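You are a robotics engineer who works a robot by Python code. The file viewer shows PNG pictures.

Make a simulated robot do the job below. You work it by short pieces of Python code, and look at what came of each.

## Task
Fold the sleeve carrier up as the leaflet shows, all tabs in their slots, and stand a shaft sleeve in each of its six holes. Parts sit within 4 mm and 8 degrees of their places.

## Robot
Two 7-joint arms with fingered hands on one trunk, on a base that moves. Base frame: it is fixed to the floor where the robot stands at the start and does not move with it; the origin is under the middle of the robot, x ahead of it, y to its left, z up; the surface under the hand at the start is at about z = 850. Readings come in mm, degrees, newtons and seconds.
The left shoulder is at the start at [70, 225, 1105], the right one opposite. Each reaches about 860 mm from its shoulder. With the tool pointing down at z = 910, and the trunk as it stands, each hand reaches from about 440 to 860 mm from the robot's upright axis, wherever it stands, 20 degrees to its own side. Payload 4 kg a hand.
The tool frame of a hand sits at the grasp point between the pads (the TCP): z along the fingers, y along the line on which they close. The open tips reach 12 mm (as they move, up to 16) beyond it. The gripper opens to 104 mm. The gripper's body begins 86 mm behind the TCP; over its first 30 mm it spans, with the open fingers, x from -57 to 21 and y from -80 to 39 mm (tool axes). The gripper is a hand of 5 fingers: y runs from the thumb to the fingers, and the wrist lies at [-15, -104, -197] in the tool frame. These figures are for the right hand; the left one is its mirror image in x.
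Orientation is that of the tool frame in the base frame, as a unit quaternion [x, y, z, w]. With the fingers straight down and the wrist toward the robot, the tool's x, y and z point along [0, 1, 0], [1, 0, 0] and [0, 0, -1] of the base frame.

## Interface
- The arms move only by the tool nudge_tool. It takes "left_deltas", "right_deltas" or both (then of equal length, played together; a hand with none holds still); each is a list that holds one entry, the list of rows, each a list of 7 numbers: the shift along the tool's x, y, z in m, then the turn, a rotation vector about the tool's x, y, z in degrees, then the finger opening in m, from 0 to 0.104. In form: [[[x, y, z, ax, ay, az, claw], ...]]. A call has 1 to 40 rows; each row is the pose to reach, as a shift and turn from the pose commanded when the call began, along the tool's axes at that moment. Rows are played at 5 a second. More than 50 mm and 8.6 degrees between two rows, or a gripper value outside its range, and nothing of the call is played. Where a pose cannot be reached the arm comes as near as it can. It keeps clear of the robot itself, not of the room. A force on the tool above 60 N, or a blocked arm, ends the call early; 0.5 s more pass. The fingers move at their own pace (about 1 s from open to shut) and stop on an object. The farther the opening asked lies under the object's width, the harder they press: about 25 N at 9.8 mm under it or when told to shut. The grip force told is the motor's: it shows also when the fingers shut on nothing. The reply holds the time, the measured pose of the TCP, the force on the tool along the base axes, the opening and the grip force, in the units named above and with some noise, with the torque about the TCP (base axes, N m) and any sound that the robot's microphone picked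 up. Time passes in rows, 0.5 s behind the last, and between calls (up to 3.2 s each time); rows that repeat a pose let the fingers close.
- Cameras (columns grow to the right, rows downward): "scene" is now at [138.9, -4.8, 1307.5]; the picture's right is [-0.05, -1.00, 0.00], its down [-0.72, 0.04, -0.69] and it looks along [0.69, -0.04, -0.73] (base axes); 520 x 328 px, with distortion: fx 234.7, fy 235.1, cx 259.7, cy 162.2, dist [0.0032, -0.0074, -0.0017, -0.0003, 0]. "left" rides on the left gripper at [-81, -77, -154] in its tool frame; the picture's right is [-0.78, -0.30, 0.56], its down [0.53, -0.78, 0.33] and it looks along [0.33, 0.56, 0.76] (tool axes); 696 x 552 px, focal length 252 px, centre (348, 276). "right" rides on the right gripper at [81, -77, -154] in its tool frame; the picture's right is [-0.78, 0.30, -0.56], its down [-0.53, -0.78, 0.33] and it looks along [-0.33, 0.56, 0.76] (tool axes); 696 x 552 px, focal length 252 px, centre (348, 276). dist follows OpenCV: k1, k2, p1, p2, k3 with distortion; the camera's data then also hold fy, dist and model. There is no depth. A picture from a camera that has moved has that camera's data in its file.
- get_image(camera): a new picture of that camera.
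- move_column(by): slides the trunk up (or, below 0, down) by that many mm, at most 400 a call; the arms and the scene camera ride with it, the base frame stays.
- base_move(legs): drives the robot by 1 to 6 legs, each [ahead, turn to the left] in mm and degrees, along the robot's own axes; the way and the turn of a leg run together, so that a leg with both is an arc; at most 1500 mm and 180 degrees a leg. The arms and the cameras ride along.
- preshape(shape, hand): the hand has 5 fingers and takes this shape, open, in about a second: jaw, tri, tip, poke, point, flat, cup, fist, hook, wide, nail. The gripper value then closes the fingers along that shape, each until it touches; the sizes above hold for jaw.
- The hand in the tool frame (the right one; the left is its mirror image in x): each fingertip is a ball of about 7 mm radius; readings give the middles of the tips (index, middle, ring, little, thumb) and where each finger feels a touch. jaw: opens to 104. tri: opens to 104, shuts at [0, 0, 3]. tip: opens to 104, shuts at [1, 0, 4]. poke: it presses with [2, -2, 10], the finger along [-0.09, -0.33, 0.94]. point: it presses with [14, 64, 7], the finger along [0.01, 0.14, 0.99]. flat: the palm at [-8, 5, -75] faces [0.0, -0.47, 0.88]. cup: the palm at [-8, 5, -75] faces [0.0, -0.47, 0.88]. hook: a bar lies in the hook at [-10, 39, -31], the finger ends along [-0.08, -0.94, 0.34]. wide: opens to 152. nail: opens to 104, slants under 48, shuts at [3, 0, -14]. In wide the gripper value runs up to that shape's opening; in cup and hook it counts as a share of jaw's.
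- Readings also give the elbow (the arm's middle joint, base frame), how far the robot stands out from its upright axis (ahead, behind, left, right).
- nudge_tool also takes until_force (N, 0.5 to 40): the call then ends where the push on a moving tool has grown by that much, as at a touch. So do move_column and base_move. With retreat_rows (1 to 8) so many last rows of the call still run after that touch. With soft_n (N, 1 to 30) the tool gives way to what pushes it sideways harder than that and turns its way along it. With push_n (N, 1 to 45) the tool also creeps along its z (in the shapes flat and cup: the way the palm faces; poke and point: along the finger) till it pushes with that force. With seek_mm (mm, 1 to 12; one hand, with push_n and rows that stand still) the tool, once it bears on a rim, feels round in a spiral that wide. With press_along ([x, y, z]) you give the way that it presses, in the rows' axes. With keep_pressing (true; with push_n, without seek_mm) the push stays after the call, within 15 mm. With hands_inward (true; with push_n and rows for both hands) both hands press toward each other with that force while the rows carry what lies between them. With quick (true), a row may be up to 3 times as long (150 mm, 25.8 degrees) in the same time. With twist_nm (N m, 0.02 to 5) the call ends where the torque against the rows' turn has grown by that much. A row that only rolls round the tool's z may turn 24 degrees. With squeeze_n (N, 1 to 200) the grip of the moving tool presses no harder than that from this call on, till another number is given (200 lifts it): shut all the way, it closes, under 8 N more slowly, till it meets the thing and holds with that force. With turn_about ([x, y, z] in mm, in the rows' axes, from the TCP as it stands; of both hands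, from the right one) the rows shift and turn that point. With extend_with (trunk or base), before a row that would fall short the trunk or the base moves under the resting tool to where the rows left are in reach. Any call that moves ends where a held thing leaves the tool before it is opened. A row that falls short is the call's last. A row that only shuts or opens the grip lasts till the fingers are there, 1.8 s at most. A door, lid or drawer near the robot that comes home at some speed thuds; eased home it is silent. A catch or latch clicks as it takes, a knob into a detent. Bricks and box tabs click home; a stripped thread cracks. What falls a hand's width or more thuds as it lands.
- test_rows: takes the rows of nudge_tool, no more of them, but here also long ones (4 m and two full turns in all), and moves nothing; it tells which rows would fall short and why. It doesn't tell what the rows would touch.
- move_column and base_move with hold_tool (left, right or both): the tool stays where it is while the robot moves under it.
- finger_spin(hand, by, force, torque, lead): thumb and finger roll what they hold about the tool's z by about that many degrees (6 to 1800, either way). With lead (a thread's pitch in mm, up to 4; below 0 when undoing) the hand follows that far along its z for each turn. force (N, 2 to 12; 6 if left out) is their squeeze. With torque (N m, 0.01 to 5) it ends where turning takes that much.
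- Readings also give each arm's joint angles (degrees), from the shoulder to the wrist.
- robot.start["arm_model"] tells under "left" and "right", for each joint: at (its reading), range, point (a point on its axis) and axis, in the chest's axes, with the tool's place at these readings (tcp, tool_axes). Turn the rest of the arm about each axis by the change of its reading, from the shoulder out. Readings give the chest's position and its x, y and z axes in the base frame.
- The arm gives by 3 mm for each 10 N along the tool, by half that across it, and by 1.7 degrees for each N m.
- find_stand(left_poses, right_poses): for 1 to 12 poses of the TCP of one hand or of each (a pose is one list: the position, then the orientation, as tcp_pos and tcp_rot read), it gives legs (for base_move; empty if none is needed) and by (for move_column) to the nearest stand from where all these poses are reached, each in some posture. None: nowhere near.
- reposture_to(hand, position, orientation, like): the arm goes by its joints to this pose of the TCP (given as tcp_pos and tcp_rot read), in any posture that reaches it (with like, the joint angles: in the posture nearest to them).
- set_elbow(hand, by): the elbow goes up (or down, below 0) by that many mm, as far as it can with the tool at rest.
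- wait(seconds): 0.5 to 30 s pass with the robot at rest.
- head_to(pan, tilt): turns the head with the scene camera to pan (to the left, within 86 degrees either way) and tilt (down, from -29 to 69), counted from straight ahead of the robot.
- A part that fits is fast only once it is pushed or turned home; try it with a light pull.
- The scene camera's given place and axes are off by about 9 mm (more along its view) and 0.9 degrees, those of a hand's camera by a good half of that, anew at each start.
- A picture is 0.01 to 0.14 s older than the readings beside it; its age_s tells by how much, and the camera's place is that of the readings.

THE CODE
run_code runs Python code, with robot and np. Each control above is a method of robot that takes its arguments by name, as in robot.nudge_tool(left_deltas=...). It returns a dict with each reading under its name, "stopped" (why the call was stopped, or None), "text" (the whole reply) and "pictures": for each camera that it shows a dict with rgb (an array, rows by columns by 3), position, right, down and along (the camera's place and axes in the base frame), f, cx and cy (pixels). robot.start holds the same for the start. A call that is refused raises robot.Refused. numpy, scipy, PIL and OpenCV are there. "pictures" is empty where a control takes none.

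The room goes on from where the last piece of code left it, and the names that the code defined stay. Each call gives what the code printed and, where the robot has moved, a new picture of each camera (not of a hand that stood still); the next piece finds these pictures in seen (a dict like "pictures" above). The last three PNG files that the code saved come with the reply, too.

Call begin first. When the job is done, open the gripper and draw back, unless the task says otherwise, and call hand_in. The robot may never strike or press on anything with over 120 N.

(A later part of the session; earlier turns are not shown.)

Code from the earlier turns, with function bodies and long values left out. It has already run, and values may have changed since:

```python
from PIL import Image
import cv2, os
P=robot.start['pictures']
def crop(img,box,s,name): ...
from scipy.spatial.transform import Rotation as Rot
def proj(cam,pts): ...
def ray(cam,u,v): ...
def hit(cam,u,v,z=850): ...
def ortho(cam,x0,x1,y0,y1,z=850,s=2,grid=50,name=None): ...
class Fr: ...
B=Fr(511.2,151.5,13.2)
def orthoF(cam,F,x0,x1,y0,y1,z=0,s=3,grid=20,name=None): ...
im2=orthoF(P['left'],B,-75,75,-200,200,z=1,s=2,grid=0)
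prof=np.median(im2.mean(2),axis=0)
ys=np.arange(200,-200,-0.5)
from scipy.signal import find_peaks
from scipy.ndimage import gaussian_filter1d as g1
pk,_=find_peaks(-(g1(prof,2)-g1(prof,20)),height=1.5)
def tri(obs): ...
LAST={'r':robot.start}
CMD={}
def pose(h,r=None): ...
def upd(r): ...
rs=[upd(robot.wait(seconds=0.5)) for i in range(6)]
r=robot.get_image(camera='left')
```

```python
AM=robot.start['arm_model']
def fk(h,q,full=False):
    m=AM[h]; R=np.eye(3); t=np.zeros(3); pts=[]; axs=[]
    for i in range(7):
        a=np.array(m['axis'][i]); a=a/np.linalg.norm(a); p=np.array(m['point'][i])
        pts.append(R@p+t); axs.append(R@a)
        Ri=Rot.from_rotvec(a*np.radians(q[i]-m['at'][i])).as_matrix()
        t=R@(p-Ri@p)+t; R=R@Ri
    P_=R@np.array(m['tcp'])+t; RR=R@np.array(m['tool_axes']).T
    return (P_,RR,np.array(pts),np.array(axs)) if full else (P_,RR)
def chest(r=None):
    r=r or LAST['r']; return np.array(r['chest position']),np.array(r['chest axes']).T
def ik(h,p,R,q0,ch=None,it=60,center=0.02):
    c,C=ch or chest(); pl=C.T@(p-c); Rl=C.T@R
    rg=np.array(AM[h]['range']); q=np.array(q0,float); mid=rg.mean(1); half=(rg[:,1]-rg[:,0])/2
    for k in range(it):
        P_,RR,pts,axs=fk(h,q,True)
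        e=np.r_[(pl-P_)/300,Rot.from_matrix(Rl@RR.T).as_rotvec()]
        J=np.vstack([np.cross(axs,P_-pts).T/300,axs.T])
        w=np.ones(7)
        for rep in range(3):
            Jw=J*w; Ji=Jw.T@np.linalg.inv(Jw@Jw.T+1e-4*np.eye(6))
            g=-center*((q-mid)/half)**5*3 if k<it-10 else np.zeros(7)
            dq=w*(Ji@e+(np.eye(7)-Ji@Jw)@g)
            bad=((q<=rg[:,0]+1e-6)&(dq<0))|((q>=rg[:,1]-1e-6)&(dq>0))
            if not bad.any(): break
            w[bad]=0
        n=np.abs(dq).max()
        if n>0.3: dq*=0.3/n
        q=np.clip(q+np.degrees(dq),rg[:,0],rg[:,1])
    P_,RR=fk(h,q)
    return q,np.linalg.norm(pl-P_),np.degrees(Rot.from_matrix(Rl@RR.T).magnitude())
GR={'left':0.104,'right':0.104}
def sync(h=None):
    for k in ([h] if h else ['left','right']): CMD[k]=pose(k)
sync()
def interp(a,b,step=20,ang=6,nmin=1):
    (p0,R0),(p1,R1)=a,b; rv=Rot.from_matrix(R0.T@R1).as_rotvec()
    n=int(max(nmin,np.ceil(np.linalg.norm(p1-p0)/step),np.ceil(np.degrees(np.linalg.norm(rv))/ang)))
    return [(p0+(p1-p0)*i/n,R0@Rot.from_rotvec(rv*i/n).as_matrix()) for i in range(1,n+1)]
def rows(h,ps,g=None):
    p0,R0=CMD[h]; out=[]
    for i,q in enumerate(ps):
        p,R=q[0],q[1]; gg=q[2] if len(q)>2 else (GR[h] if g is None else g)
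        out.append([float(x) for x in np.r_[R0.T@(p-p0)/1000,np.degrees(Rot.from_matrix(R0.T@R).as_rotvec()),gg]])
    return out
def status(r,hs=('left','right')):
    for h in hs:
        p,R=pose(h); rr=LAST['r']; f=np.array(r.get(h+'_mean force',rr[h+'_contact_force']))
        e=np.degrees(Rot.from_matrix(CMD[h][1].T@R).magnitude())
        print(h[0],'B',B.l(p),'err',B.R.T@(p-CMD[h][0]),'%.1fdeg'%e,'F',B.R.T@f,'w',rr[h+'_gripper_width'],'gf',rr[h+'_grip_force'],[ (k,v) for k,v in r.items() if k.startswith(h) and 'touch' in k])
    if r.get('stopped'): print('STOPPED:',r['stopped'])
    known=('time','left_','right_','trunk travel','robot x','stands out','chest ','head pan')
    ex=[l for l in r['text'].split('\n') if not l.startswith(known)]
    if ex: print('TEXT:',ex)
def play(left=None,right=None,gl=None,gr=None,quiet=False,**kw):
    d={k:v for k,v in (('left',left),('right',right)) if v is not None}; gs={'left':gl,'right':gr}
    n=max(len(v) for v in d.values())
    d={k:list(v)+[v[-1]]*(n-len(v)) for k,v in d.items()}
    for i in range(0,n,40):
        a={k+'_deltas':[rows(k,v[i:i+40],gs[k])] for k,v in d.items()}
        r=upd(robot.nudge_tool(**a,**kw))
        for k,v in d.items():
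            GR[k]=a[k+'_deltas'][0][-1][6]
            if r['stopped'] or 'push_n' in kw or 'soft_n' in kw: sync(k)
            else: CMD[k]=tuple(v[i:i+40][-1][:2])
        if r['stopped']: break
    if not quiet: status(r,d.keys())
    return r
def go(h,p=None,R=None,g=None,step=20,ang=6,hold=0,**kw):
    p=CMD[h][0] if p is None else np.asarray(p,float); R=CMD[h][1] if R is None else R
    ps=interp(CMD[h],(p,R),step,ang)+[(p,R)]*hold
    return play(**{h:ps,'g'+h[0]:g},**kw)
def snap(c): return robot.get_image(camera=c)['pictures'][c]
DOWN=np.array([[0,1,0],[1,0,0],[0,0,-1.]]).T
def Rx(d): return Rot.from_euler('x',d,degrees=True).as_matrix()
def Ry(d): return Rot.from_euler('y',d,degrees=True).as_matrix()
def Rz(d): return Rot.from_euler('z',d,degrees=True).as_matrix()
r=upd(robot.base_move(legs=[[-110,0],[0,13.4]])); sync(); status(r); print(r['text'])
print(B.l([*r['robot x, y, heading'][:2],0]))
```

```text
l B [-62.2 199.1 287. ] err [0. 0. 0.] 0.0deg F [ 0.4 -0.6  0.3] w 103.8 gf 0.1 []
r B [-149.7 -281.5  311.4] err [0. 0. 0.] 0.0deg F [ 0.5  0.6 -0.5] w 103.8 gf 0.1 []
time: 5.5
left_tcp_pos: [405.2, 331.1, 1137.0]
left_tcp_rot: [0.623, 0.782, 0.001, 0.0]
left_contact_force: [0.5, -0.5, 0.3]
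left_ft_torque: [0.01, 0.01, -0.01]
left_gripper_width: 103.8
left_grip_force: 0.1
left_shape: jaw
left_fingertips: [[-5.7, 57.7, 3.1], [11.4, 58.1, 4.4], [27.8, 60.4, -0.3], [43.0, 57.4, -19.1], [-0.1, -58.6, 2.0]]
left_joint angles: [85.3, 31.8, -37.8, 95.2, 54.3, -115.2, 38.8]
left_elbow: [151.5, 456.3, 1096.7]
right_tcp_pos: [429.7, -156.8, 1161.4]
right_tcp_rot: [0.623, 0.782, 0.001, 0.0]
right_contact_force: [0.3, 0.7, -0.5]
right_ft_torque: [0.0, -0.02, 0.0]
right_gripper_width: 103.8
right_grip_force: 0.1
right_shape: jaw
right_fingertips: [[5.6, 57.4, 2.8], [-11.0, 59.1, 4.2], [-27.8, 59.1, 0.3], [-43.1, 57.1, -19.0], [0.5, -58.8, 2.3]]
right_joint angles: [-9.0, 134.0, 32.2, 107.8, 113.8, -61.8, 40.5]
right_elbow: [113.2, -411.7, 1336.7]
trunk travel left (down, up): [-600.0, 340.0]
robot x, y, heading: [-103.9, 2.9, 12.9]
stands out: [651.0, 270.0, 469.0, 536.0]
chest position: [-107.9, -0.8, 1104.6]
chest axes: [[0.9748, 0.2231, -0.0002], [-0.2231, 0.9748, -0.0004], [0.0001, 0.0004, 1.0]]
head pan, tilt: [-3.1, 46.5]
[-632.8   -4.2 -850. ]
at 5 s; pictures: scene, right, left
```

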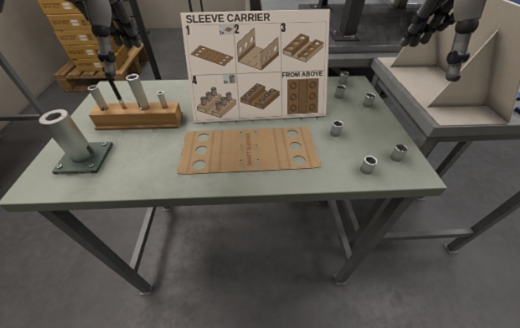

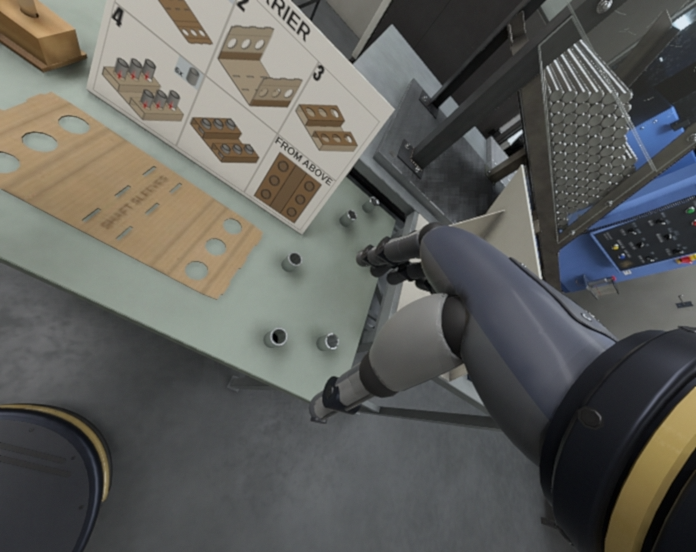

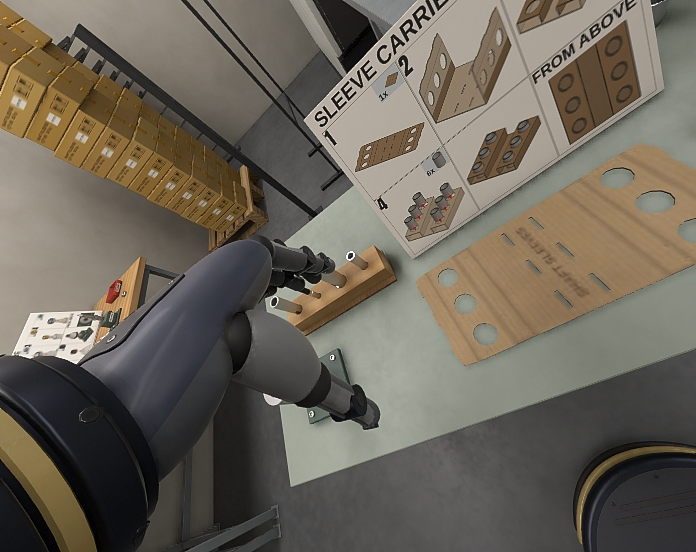

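```python
def BR(R): return B.R@R
r=go('right',B.w([-290,-30,300]),BR(Rz(80)@DOWN),step=30,ang=8)
print(r['right_joint angles'])
tiles=[];tiles2=[]
for sh,gs in (('tip',[0.05,0.0]),('nail',[0.045,0.0]),('poke',[None]),('point',[None]),('tri',[0.0]),('jaw',[0.0])):
    r=upd(robot.preshape(shape=sh,hand='right')); GR['right']=min(0.104,max(0,r['right_gripper_width']/1000))
    print(sh,r['right_gripper_width'],r['right_fingertips'])
    for g in gs:
        if g is not None:
            r=play(right=[CMD['right']]*3,gr=g,quiet=True); print('  ',g,r['right_gripper_width'],r['right_fingertips'])
        s=snap('scene'); c=snap('right')
        u,v=proj(s,CMD['right'][0]+[0,0,40]).astype(int)
        t=np.array(Image.fromarray(s['rgb']).crop((u-100,v-100,u+100,v+100)).resize((400,400),Image.LANCZOS)); cv2.putText(t,sh+str(g),(5,20),0,0.6,(255,255,0),2); tiles.append(t)
        t=np.array(Image.fromarray(c['rgb']).crop((260,180,520,440)).resize((400,400),Image.LANCZOS)); tiles2.append(t)
Image.fromarray(np.vstack([np.hstack(tiles[:4]),np.hstack(tiles[4:])])).save('a.png')
Image.fromarray(np.vstack([np.hstack(tiles2[:4]),np.hstack(tiles2[4:])])).save('b.png')
```

```text
r B [-289.9  -29.4  300.2] err [0.1 0.6 0.2] 0.5deg F [ 0.6 -0.1  0.3] w 103.8 gf 0.1 []
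TEXT: ["right joints allow a turn about the tool's z of: [50.0, -30.0]"]
[-37.2, 141.3, 76.7, 114.6, 141.0, -56.8, -10.0]
tip 98.0 [[0.5, 57.6, 2.5], [-8.4, -3.4, -41.4], [-25.8, -6.4, -52.4], [-35.2, -9.0, -56.7], [0.5, -58.8, 2.3]]
   0.05 48.7 [[-0.4, 32.5, 4.2], [-8.8, -4.2, -47.7], [-25.3, -7.2, -55.0], [-37.0, -7.3, -62.1], [-0.2, -33.1, 2.4]]
   0.0 0.0 [[5.0, -11.5, -2.7], [-9.7, -3.0, -52.4], [-24.3, -6.9, -59.5], [-35.8, -6.4, -65.9], [-6.7, 5.6, -3.0]]
nail 96.1 [[0.0, 49.5, 5.4], [-9.5, -3.2, -48.4], [-23.4, -7.2, -57.4], [-36.0, -8.4, -62.1], [-0.6, -50.1, 4.0]]
   0.045 45.5 [[1.0, 30.5, -14.4], [-9.0, -4.0, -47.4], [-24.7, -8.2, -54.5], [-36.9, -7.4, -62.5], [1.2, -30.7, -14.7]]
   0.0 0.0 [[3.5, 3.0, -14.2], [-9.5, -4.0, -51.4], [-23.8, -7.0, -58.9], [-37.0, -8.2, -64.9], [2.2, -7.4, -15.4]]
poke 0.0 [[1.6, 5.9, 5.4], [-9.5, -3.2, -40.1], [-24.8, -6.8, -49.2], [-38.3, -7.5, -55.0], [11.9, 2.0, -39.3]]
point 0.0 [[14.0, 64.7, -0.5], [-9.5, -8.1, -52.4], [-24.6, -10.0, -55.7], [-37.5, -10.7, -60.5], [19.4, 34.2, -27.8]]
tri 93.7 [[8.6, 57.8, 3.5], [-9.5, 49.1, 3.8], [-25.0, -7.4, -56.1], [-36.5, -8.9, -61.5], [1.7, -52.2, 5.1]]
   0.0 0.0 [[8.6, 1.8, 4.2], [-10.4, -0.1, 2.1], [-24.9, -7.4, -58.3], [-36.2, -7.9, -64.9], [0.4, -0.8, 0.6]]
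jaw 98.8 [[7.5, 48.8, 6.5], [-10.8, 57.0, 4.7], [-28.5, 53.6, 2.0], [-43.1, 44.0, -12.4], [-0.1, -54.8, 2.9]]
   0.0 8.9 [[4.7, 33.2, 3.9], [-11.2, 3.3, 4.0], [-28.2, 4.1, 0.4], [-43.6, 5.7, -11.3], [1.5, -4.4, 3.6]]
at 36 s; pictures: scene, right, a.png, b.png
```

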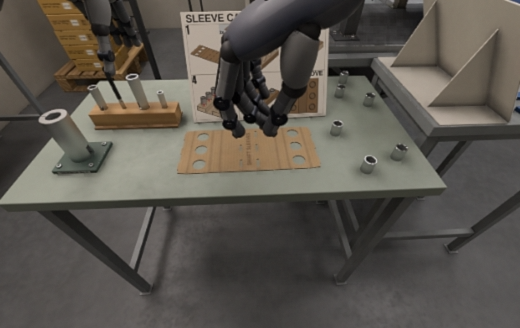

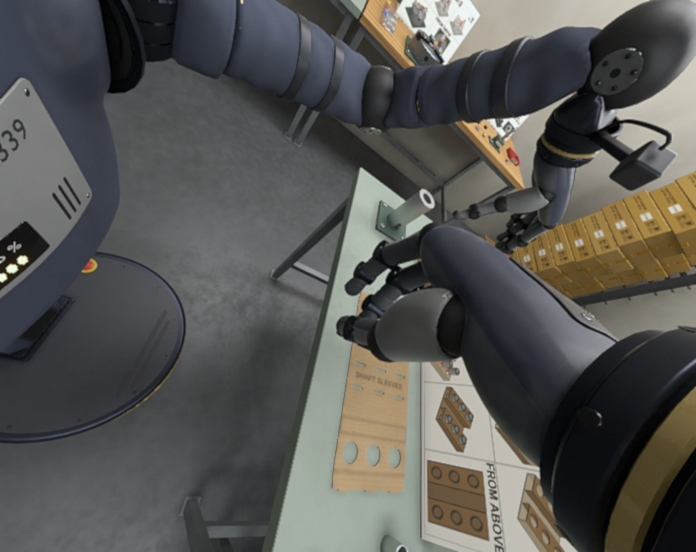

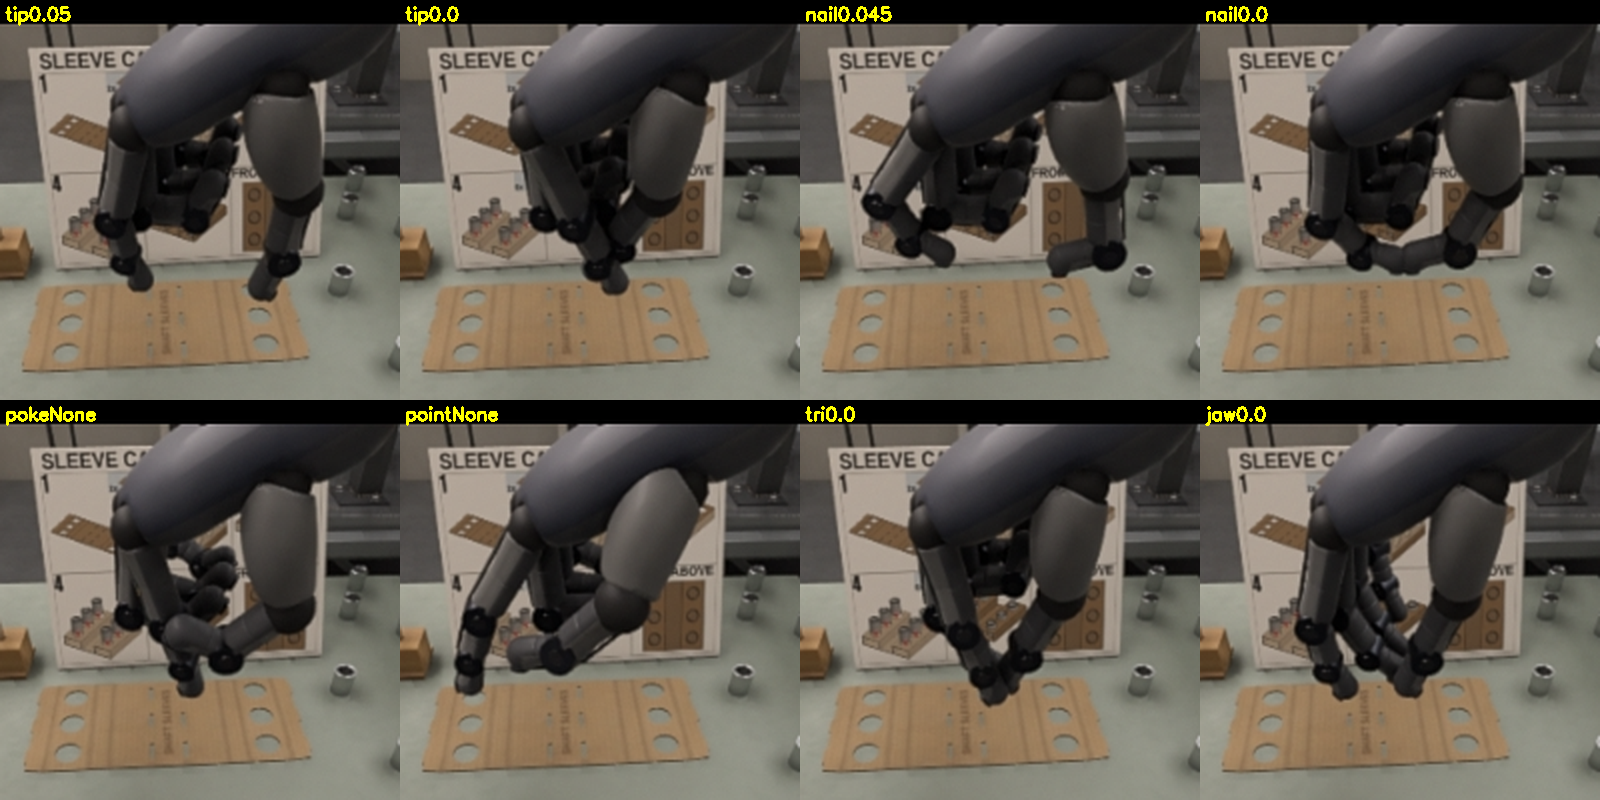

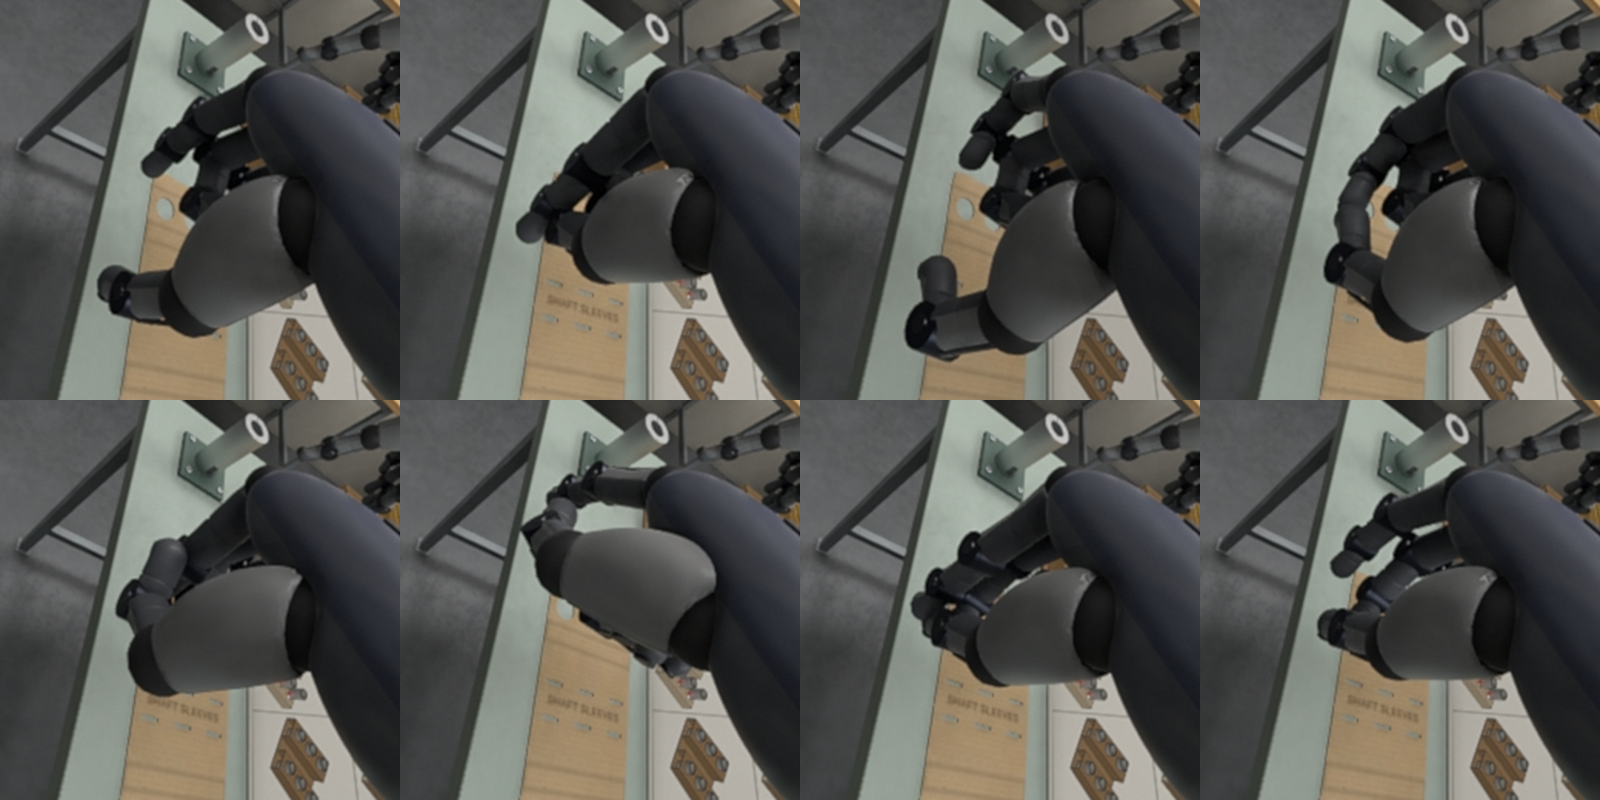

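```python
r=upd(robot.preshape(shape='point',hand='right')); GR['right']=0.0; print(r['right_fingertips'],r['right_gripper_width'])
r=upd(robot.preshape(shape='point',hand='left')); GR['left']=0.0; print(r['left_fingertips'],r['left_gripper_width'])
VIEWS=[]
def view(c):
    s=snap(c); s=dict(s); s['name']=c
    if c!='scene': s['tool']=pose(c)
    s['base']=LAST['r']['robot x, y, heading']
    return s
def test(h,ps):
    out=robot.test_rows(**{h+'_deltas':[rows(h,ps)]}); return out['text']
tp=(B.w([-150,-200,200]),BR(DOWN))
print(test('right',[tp]))
r=go('right',*tp,step=30,ang=8); print(r['right_joint angles'],B.l(r['right_elbow']))
tp=(B.w([-150,200,200]),BR(DOWN))
r=go('left',*tp,step=30,ang=8); print(r['left_joint angles'],B.l(r['left_elbow']))
for h in ('left','right'):
    q=LAST['r'][h+'_joint angles']; c,C=chest(); p,R=fk(h,q); print(h,C@p+c-pose(h)[0])
```

```text
[[13.8, 63.3, 0.1], [-10.9, -6.5, -52.5], [-24.2, -10.3, -57.8], [-36.7, -10.2, -61.1], [19.2, 32.7, -26.8]] 95.9
[[-14.2, 66.2, -0.6], [8.9, -7.1, -55.3], [24.6, -9.6, -57.8], [38.0, -10.6, -61.3], [-20.1, 34.1, -26.7]] 0.2
every row is in reach
right fingertips at the last pose, as now bent (base frame): [[469.0, -50.0, 1050.0], [407.0, -89.0, 1108.0], [408.0, -104.0, 1112.0], [410.0, -116.0, 1117.0], [437.0, -54.0, 1077.0]]
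r B [-151.  -201.5  199.1] err [-1.  -1.5 -0.9] 0.2deg F [ 0.3 -0.3 -0.1] w 95.9 gf 0.0 []
TEXT: ["right joints allow a turn about the tool's z of: [60.0, -150.0]"]
[-26.2, 136.9, 41.7, 122.2, 92.5, -55.5, 69.7] [-445.4 -448.4  473.7]
l B [-150.9  197.9  198.4] err [-0.9 -2.1 -1.6] 0.3deg F [ 1.  -0.7 -0.1] w 96.2 gf 0.1 []
TEXT: ["left joints allow a turn about the tool's z of: [210.0, -140.0]"]
[81.9, 51.0, -50.6, 123.0, 67.8, -105.1, 59.4] [-343.3  462.4  234.8]
left [-1.2  1.4  0.6]
right [-1.6  2.1 -0.7]
at 44 s; pictures: scene, right, left
```

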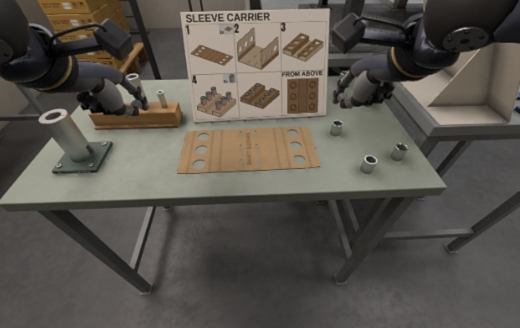

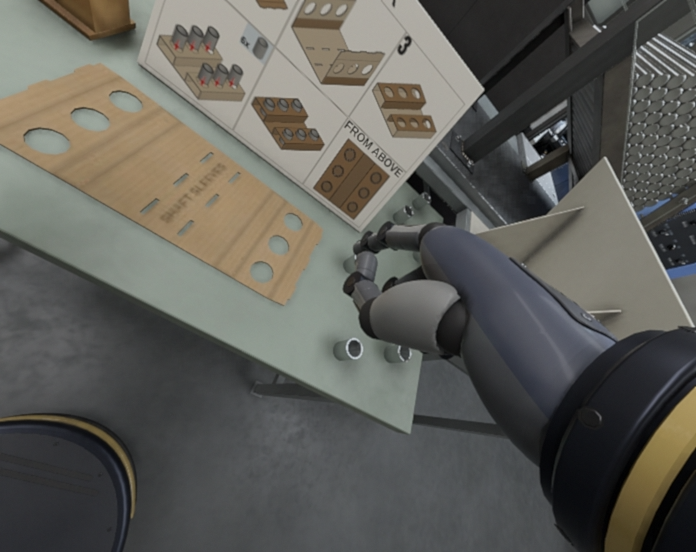

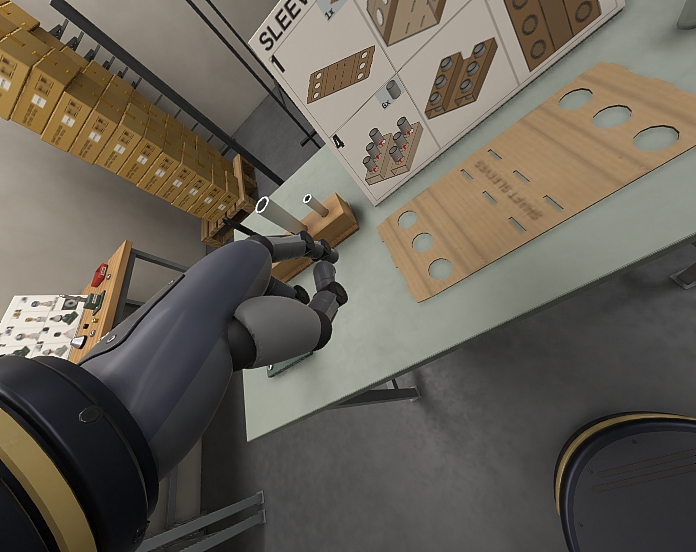

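```python
# coarse sphere model of the right hand in the tool frame (left mirrored in x)
BODY=np.array([[8,36,-78,14],[-10,36,-80,14],[-28,34,-82,14],[-45,30,-86,14],[-18,0,-102,30],[-40,0,-102,18],[5,0,-102,18],[-18,-35,-122,34],[0,-45,-85,22],[-15,-66,-148,45],[-15,-104,-197,55],[85,-82,-165,32],[45,-85,-180,25]],float)
def mir(h,a):
    a=np.array(a,float)
    if h=='left': a[...,0]*=-1
    return a
def spheres(h,p,R,extra=None):
    S=mir(h,BODY if extra is None else np.vstack([BODY,extra])); return np.c_[S[:,:3]@R.T+p,S[:,3]]
def clear(h,p,R):
    S=spheres(h,p,R,np.array([[14,64,0,9],[0,-58,2,9],[-40,57,-10,9]])); c=B.l(S[:,:3]); rad=S[:,3]
    tab=np.where(c[:,0]>-158,c[:,2],np.where(c[:,2]>0,np.hypot(c[:,0]+158,c[:,2]),-158-c[:,0]))-rad
    lf=(128+0.56*c[:,2]-c[:,0])*0.872-rad
    return round(tab.min()),round(lf.min())
def mirR(R):
    M=np.diag([1,-1,1.]); return M@R@np.diag([-1,1,1.])
def mirP(p): return np.array([p[0],-p[1],p[2]],float)
cal=[([-60,-120,140],DOWN),([-20,-90,130],Rz(35)@DOWN),([-60,-60,130],Rx(25)@Rz(70)@DOWN),([-100,-60,140],Ry(-40)@Rz(20)@DOWN),([-60,-150,170],Rz(-30)@DOWN),([-130,-100,100],Ry(-70)@DOWN)]
for p,R in cal: print(clear('right',B.w(p),BR(R)))
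for h in ('right','left'):
    sync(); VIEWS.append(view(h))
    for p,R in cal:
        if h=='left': p,R=mirP(p),mirR(R)
        t=test(h,[(B.w(p),BR(R))])
        if not t.startswith('every'): print(h,p,t.split('\n')[0:2]); continue
        r=go(h,B.w(p),BR(R),step=30,ang=8,hold=2,quiet=True); print(h,r['stopped'],B.l(pose(h)[0]),r[h+'_joint angles']); sync(h)
        VIEWS.append(view(h))
    s=-1 if h=='right' else 1
    go(h,B.w([-150,230*s,200]),BR(DOWN),step=30,ang=8); sync(h)
VIEWS.append(view('scene'))
for h in ('right','left'):
    v=[x['rgb'] for x in VIEWS if x['name']==h][1:]
    while len(v)<6: v.append(v[0]*0)
    Image.fromarray(np.vstack([np.hstack(v[:3]),np.hstack(v[3:6])])).resize((1566,828)).save(h+'.png')
```

```text
(129, 167)
(119, 128)
(96, 181)
(94, 239)
(159, 184)
(36, 254)
right None [ -58.7 -117.7  139.6] [-60.8, 146.6, 67.0, 104.4, 75.7, -65.2, 75.2]
right [-20, -90, 130] ['right hand would fall short: row 1 (row 1: joint 1, 2 at its end (1 is at the shoulder); short by 6.0 mm and 4.0 degrees; another posture of the arm reaches the last pose; with extend_with the robot looks for a place from which the rows are in reach)', 'right fingertips at the last pose, as now bent (base frame): [[544.0, 114.0, 981.0], [516.0, 46.0, 1039.0], [526.0, 35.0, 1043.0], [534.0, 26.0, 1048.0], [520.0, 93.0, 1008.0]]']
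right [-60, -60, 130] ['right hand would fall short: row 1 (row 1: joint 1, 5 at its end (1 is at the shoulder); short by 4.0 mm and 5.0 degrees; another posture of the arm reaches the last pose; with extend_with the robot looks for a place from which the rows are in reach)', 'right fingertips at the last pose, as now bent (base frame): [[462.0, 136.0, 1008.0], [482.0, 47.0, 1030.0], [496.0, 42.0, 1030.0], [509.0, 38.0, 1033.0], [456.0, 97.0, 1021.0]]']
right [-100, -60, 140] ['right hand would fall short: row 1 (row 1: joint 1, 2 at its end (1 is at the shoulder); short by 7.0 mm and 4.0 degrees; another posture of the arm reaches the last pose; with extend_with the robot looks for a place from which the rows are in reach)', 'right fingertips at the last pose, as now bent (base frame): [[461.0, 112.0, 1026.0], [392.0, 48.0, 1034.0], [395.0, 34.0, 1039.0], [397.0, 22.0, 1045.0], [422.0, 96.0, 1027.0]]']
right [-60, -150, 170] ['right hand would fall short: row 1 (row 1: joint 1, 2 at its end (1 is at the shoulder); short by 15.0 mm and 10.0 degrees; another posture of the arm reaches the last pose; with extend_with the robot looks for a place from which the rows are in reach)', 'right fingertips at the last pose, as now bent (base frame): [[552.0, -14.0, 1021.0], [478.0, -17.0, 1079.0], [472.0, -31.0, 1083.0], [467.0, -42.0, 1088.0], [523.0, -1.0, 1048.0]]']
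right [-130, -100, 100] ['right hand would fall short: row 1 (row 1: joint 1, 2 at its end (1 is at the shoulder); short by 39.0 mm and 32.0 degrees; another posture of the arm reaches the last pose; with extend_with the robot looks for a place from which the rows are in reach)', 'right fingertips at the last pose, as now bent (base frame): [[426.0, 42.0, 1010.0], [355.0, 0.0, 965.0], [354.0, -15.0, 964.0], [352.0, -28.0, 965.0], [390.0, 37.0, 990.0]]']
r B [-149.  -230.1  199.4] err [ 1.  -0.1 -0.6] 0.4deg F [ 0.3 -0.1  0.2] w 95.9 gf 0.1 []
TEXT: ["right joints allow a turn about the tool's z of: [80.0, -160.0]"]
left None [-59.  122.5 139.9] [82.9, 36.1, -64.9, 105.2, 55.7, -95.1, 60.1]
left None [-19.8  86.8 130.9] [80.4, 32.5, -61.7, 90.0, 69.9, -77.7, 18.1]
left None [-60.1  62.  131.3] [64.1, 36.8, -46.4, 88.7, 102.6, -64.6, -27.9]
left None [-98.1  58.5 140.4] [55.1, 33.5, -57.4, 133.1, 4.7, -84.5, 47.2]
left None [-59.7 152.5 171.1] [85.8, 30.8, -63.6, 101.4, 49.9, -115.5, 82.0]
left None [-131.5   96.3   99.3] [71.1, 38.5, -112.5, 131.5, -49.3, -104.1, 100.7]
l B [-136.6  132.1  126.3] err [ 13.4 -97.9 -73.7] 50.7deg F [ 0.4 -0.3 -0.7] w 96.2 gf 0.1 []
TEXT: ['left hand out of reach, approached as far as the arm can: row 3 (row 3: joint 4 at its end (1 is at the shoulder); short by 10.0 mm and 4.0 degrees)', "left joints allow a turn about the tool's z of: [0.0, -80.0]"]
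at 60 s; pictures: scene, right, left, right.png, left.png
```

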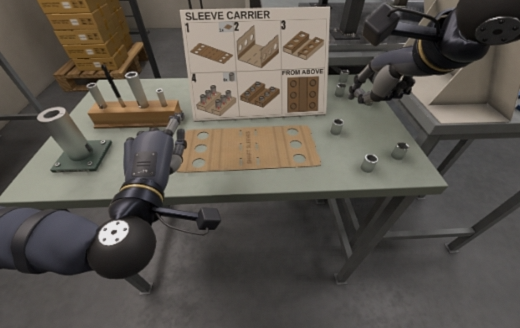

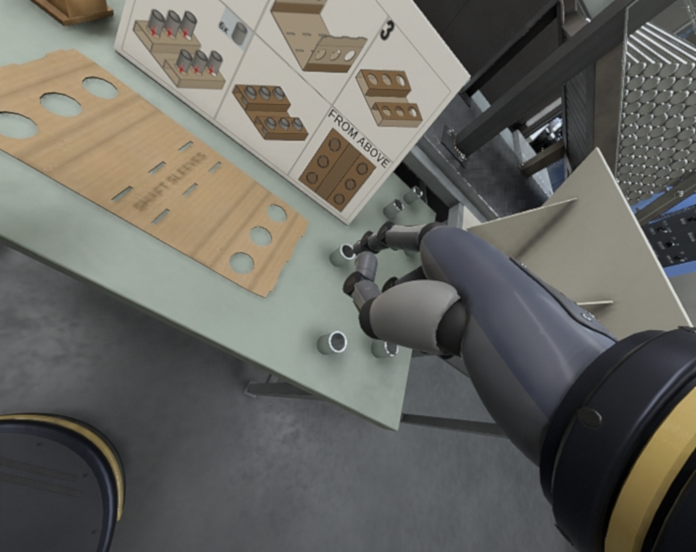

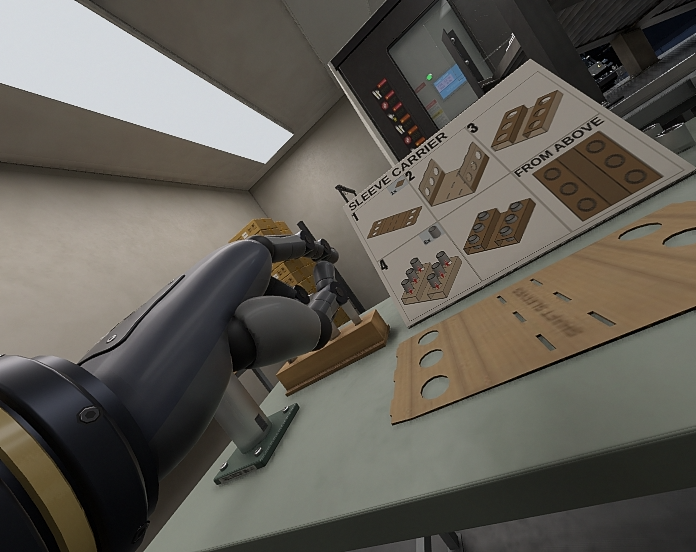

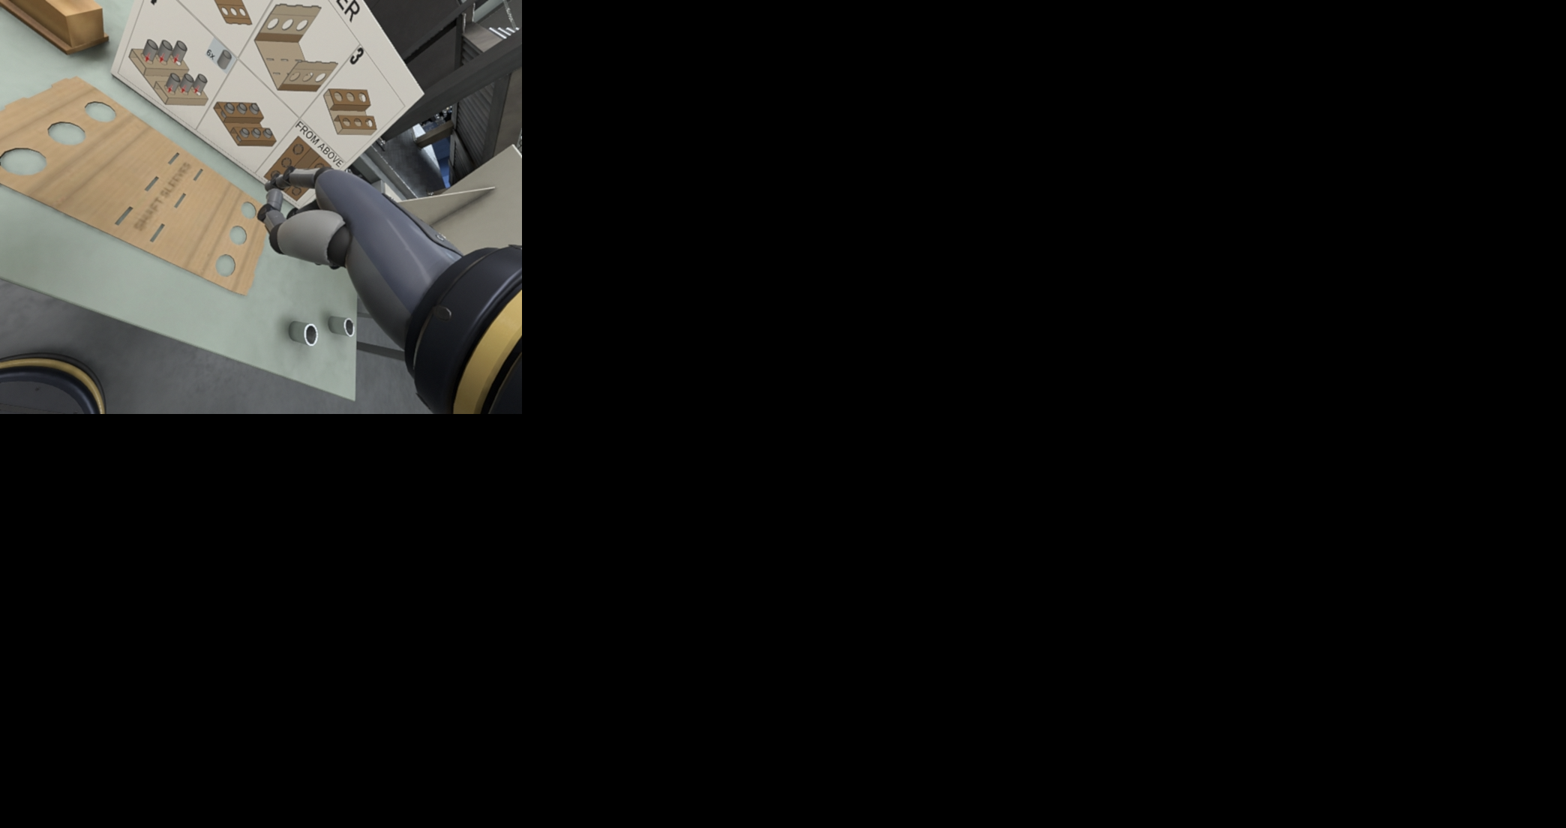

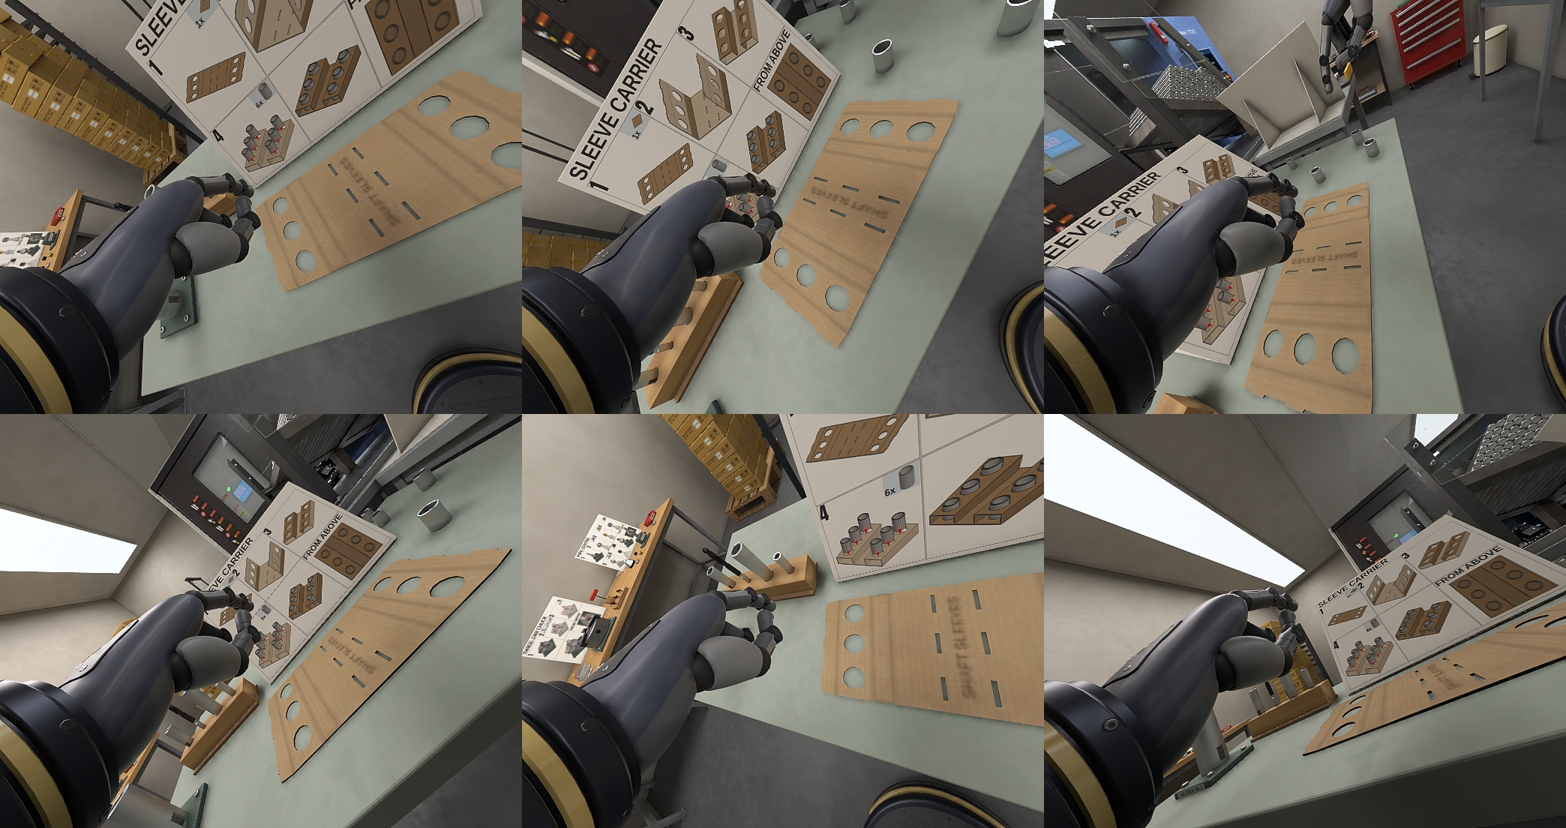

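```python
def play(left=None,right=None,gl=None,gr=None,quiet=False,**kw):
    d={k:v for k,v in (('left',left),('right',right)) if v is not None}; gs={'left':gl,'right':gr}
    n=max(len(v) for v in d.values())
    d={k:list(v)+[v[-1]]*(n-len(v)) for k,v in d.items()}
    for i in range(0,n,40):
        a={k+'_deltas':[rows(k,v[i:i+40],gs[k])] for k,v in d.items()}
        r=upd(robot.nudge_tool(**a,**kw))
        if not r['stopped'] and 'out of reach' in r['text']: r['stopped']='out of reach'
        for k,v in d.items():
            GR[k]=a[k+'_deltas'][0][-1][6]
            if r['stopped'] or 'push_n' in kw or 'soft_n' in kw: sync(k)
            else: CMD[k]=tuple(v[i:i+40][-1][:2])
        if r['stopped']: break
    if not quiet or r['stopped']=='out of reach': status(r,d.keys())
    return r
def status(r,hs=('left','right')):
    for h in hs:
        p,R=pose(h); rr=LAST['r']; f=np.array(r.get(h+'_mean force',rr[h+'_contact_force']))
        e=np.degrees(Rot.from_matrix(CMD[h][1].T@R).magnitude())
        print(h[0],'B',B.l(p),'err',B.R.T@(p-CMD[h][0]),'%.1fdeg'%e,'F',B.R.T@f,'w',rr[h+'_gripper_width'],'gf',rr[h+'_grip_force'],[ (k,v) for k,v in r.items() if k.startswith(h) and 'touch' in k])
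    if r.get('stopped'): print('STOPPED:',r['stopped'])
    known=('time','left_','right_','trunk travel','robot x','stands out','chest ','head pan','left joints allow','right joints allow')
    ex=[l for l in r['text'].split('\n') if not l.startswith(known)]
    if ex: print('TEXT:',ex)
def pview(cam,eye_at,up=(0,0,1),f=900,W=1200,H=700,name=None,lines=None):
    # re-aim the picture (same camera place) at a world point, upright
    a=np.asarray(eye_at,float)-cam['position']; a/=np.linalg.norm(a); rt=np.cross(a,up); rt/=np.linalg.norm(rt); dn=np.cross(a,rt)
    U,V=np.meshgrid(np.arange(W)-W/2,np.arange(H)-H/2)
    uv=proj(cam,cam['position']+100*(a+U[...,None]/f*rt+V[...,None]/f*dn)).astype(np.float32)
    im=cv2.remap(cam['rgb'],np.nan_to_num(uv[...,0],nan=-1),np.nan_to_num(uv[...,1],nan=-1),cv2.INTER_CUBIC)
    vc=dict(position=cam['position'],right=rt,down=dn,along=a,f=f,cx=W/2,cy=H/2,rgb=im)
    if lines is not None:
        for L in lines:
            q=proj(vc,L)
            if np.isfinite(q).all(): cv2.polylines(im,[np.round(q*8).astype(np.int32)],False,(0,255,255),1,cv2.LINE_AA,3)
    if name: Image.fromarray(im).save(name)
    return vc
lv=[x for x in VIEWS if x['name']=='left']
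pview(lv[-1],B.w([-80,50,0]),f=700,W=1500,H=450,name='a.png')
sync()
r=go('left',B.w([-70,160,200]),BR(Ry(-40)@DOWN),step=20); print(r['left_joint angles'])
r=go('left',B.w([-90,200,220]),BR(Rz(-20)@DOWN),step=20); print(r['left_joint angles'])
q,ep,ea=ik('right',B.w([-150,-230,220]),BR(Rz(20)@DOWN),[70,50,50,110,-70,-90,-40]); print(q,ep,ea)
print(LAST['r']['right_joint angles'])
```

```text
l B [-68.4 163.2 200.5] err [1.6 3.2 0.5] 0.3deg F [ 0.3 -0.7  0.4] w 96.2 gf 0.0 []
[95.3, 54.9, -87.8, 132.3, 20.5, -78.9, 84.7]
l B [-89.1 201.4 219.1] err [ 0.9  1.4 -0.9] 0.2deg F [-0.2  0.4  0.2] w 96.2 gf 0.0 []
[107.8, 55.0, -82.4, 105.1, 86.4, -77.0, 32.6]
[ 107.9  -23.    80.9   95.1  -70.6 -115.   -84.3] 102.71228660425068 10.407525599558719
[-42.8, 122.7, 63.8, 121.5, 85.5, -71.8, 63.4]
at 63 s; pictures: scene, left, a.png
```

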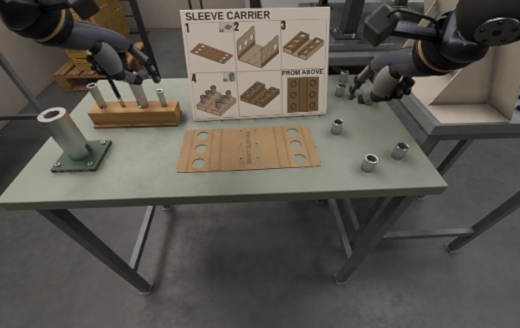

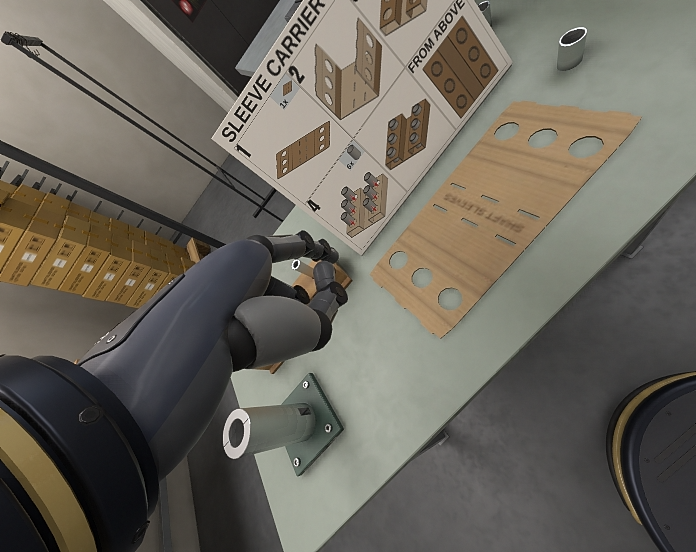

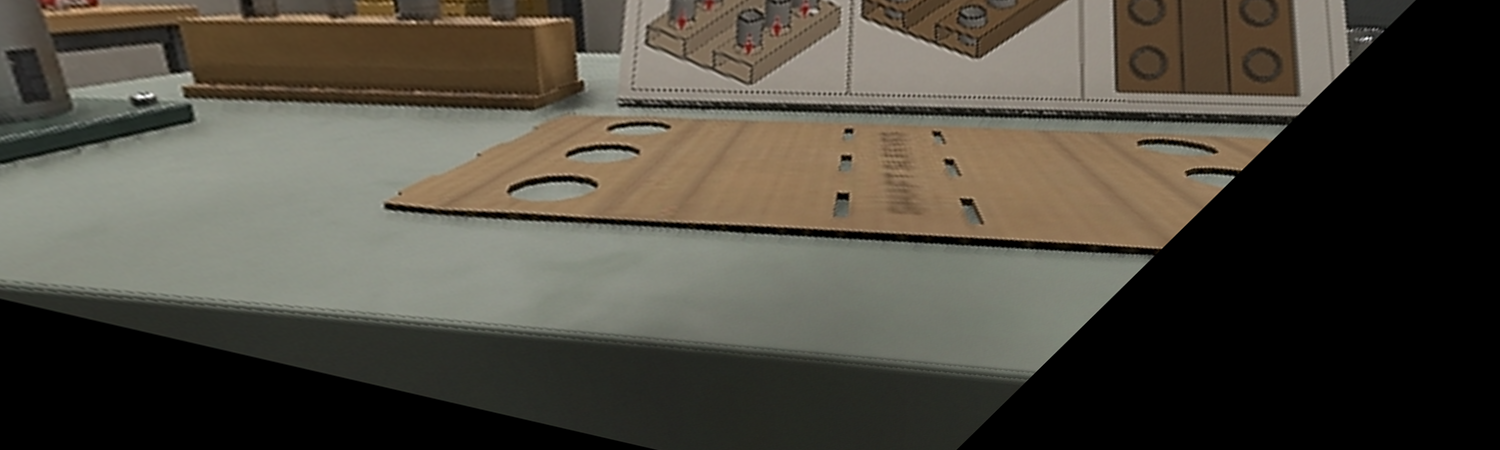

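```python
sync()
r=go('right',B.w([-110,-220,230]),BR(Rz(20)@DOWN)); print(r['right_joint angles'])
r=upd(robot.set_elbow(hand='right',by=-250)); sync(); status(r,['right']); print(r['right_joint angles'],B.l(r['right_elbow']))
```

```text
r B [-112.4 -221.2  229.9] err [-2.4 -1.2 -0.1] 0.2deg F [0.1 0.2 0.3] w 95.9 gf 0.1 []
[-46.1, 124.9, 67.2, 108.1, 98.2, -64.5, 32.5]
r B [-112.9 -221.1  229.7] err [0. 0. 0.] 0.0deg F [-0.1  0.2  0.2] w 95.9 gf 0.1 []
TEXT: ['right hand out of reach, approached as far as the arm can: row 1']
[-64.1, 122.8, 90.1, 108.5, 90.4, -75.1, 33.8] [-394.8 -499.4  335.7]
at 65 s; pictures: scene, right
```

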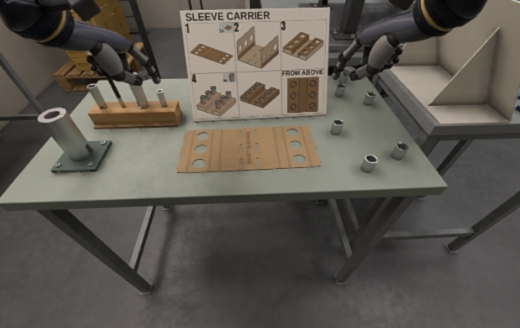

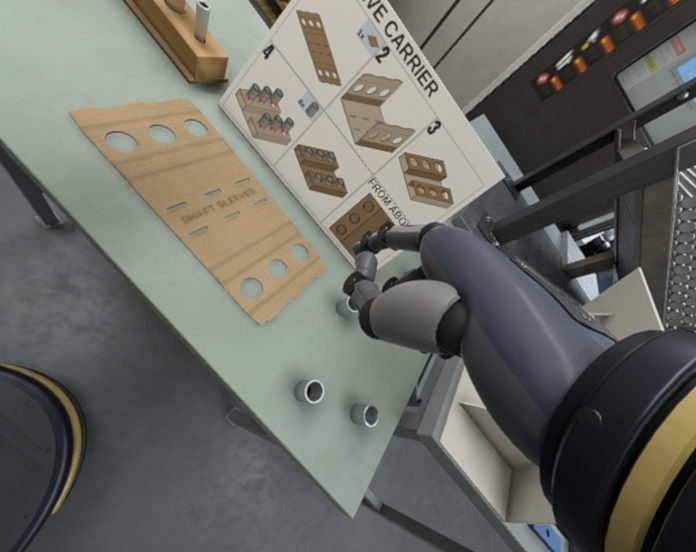

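```python
r=go('right',B.w([-200,-290,250]),BR(Rz(20)@DOWN)); q0=np.array(r['right_joint angles']); print(q0)
tp=(B.w([-160,-280,240]),BR(Rz(20)@DOWN))
q,ep,ea=ik('right',*tp,[100,60,-70,110,80,-85,30]); print(q,ep,ea)
c,C=chest()
for s in np.linspace(0,1,9):
    p,R,pts,_=fk('right',q0+(q-q0)*s,True); print(B.l(C@p+c),B.l(C@pts[3]+c))
```

```text
r B [-199.4 -290.8  251. ] err [ 0.6 -0.8  1. ] 0.1deg F [-0.4 -0.  -0.1] w 95.9 gf 0.0 []
[-44.6 105.8  78.7 119.7 100.2 -78.9  27.6]
[103.5  68.2 -69.5 114.6  91.4 -84.9  28.1] 9.099386826154683e-14 3.3614865480332384e-14
[-199.2 -291.2  249.8] [-491.3 -545.   324.3]
[-204.9 -338.3  252.1] [-526.1 -553.1  317.6]
[-211.1 -371.4  246.5] [-549.  -559.   297.2]
[-212.1 -385.9  235.1] [-555.7 -562.1  270.4]
[-205.6 -381.   223.5] [-545.4 -562.1  245.8]
[-193.4 -360.2  217.1] [-521.  -559.   231.2]
[-179.6 -330.3  218.2] [-489.  -552.8  232.6]
[-168.1 -300.4  226.4] [-457.7 -543.8  252.4]
[-160. -280.  240.] [-435.8 -532.5  289.1]
at 67 s; pictures: scene, right
```

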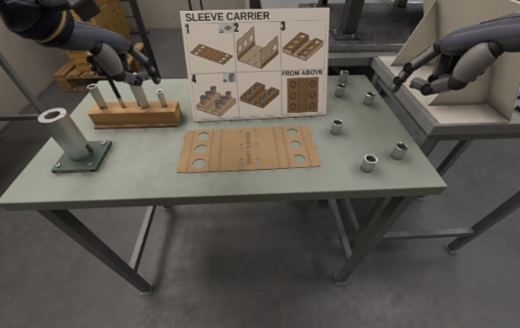

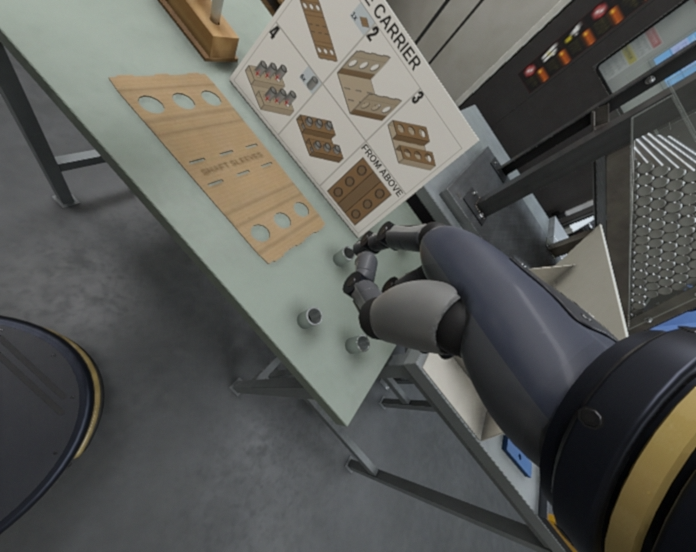

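```python
def repost(h,p,R,like=None):
    kw={} if like is None else {'like':[float(x) for x in like]}
    r=upd(robot.reposture_to(hand=h,position=[float(x) for x in p],orientation=[float(x) for x in Rot.from_matrix(R).as_quat()],**kw)); sync(h); status(r,[h]); print(r[h+'_joint angles']); return r
repost('right',*tp,like=q)
h='right'
for p,R in cal[:5]:
    t=test(h,[(B.w(p),BR(R))])
    if not t.startswith('every'): print(h,p,t.split('\n')[0]); continue
    r=go(h,B.w(p),BR(R),step=30,ang=8,hold=2,quiet=True); print(h,r['stopped'],B.l(pose(h)[0]),r[h+'_joint angles']); sync(h)
    VIEWS.append(view(h))
go(h,B.w([-90,-200,220]),BR(Rz(20)@DOWN),step=30,ang=8,hold=2); sync(h); VIEWS.append(view(h)); VIEWS.append(view('left'))
```

```text
r B [-158.7 -279.6  239.7] err [0. 0. 0.] 0.0deg F [-0.2 -0.6  0.2] w 95.9 gf 0.0 []
[99.6, 67.6, -64.7, 114.3, 90.7, -86.8, 28.0]
right None [ -60.6 -123.2  142.6] [95.9, 36.2, -80.4, 103.9, 63.7, -86.6, 65.7]
right None [-19.4 -86.6 127.8] [90.3, 33.2, -76.0, 89.1, 77.0, -69.1, 21.5]
right None [-60.1 -62.1 131.2] [72.4, 39.0, -59.6, 88.7, 109.2, -57.0, -28.2]
right None [-101.8  -58.   139.3] [68.0, 35.3, -70.5, 132.2, 7.8, -84.3, 58.5]
right None [ -57.5 -150.6  168.4] [86.6, 27.9, -64.3, 99.4, 49.9, -115.4, 83.0]
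r B [ -92.  -201.   219.4] err [-2.  -1.  -0.6] 0.1deg F [-0.  -0.3  0.2] w 95.9 gf 0.0 []
at 84 s; pictures: scene, right
```

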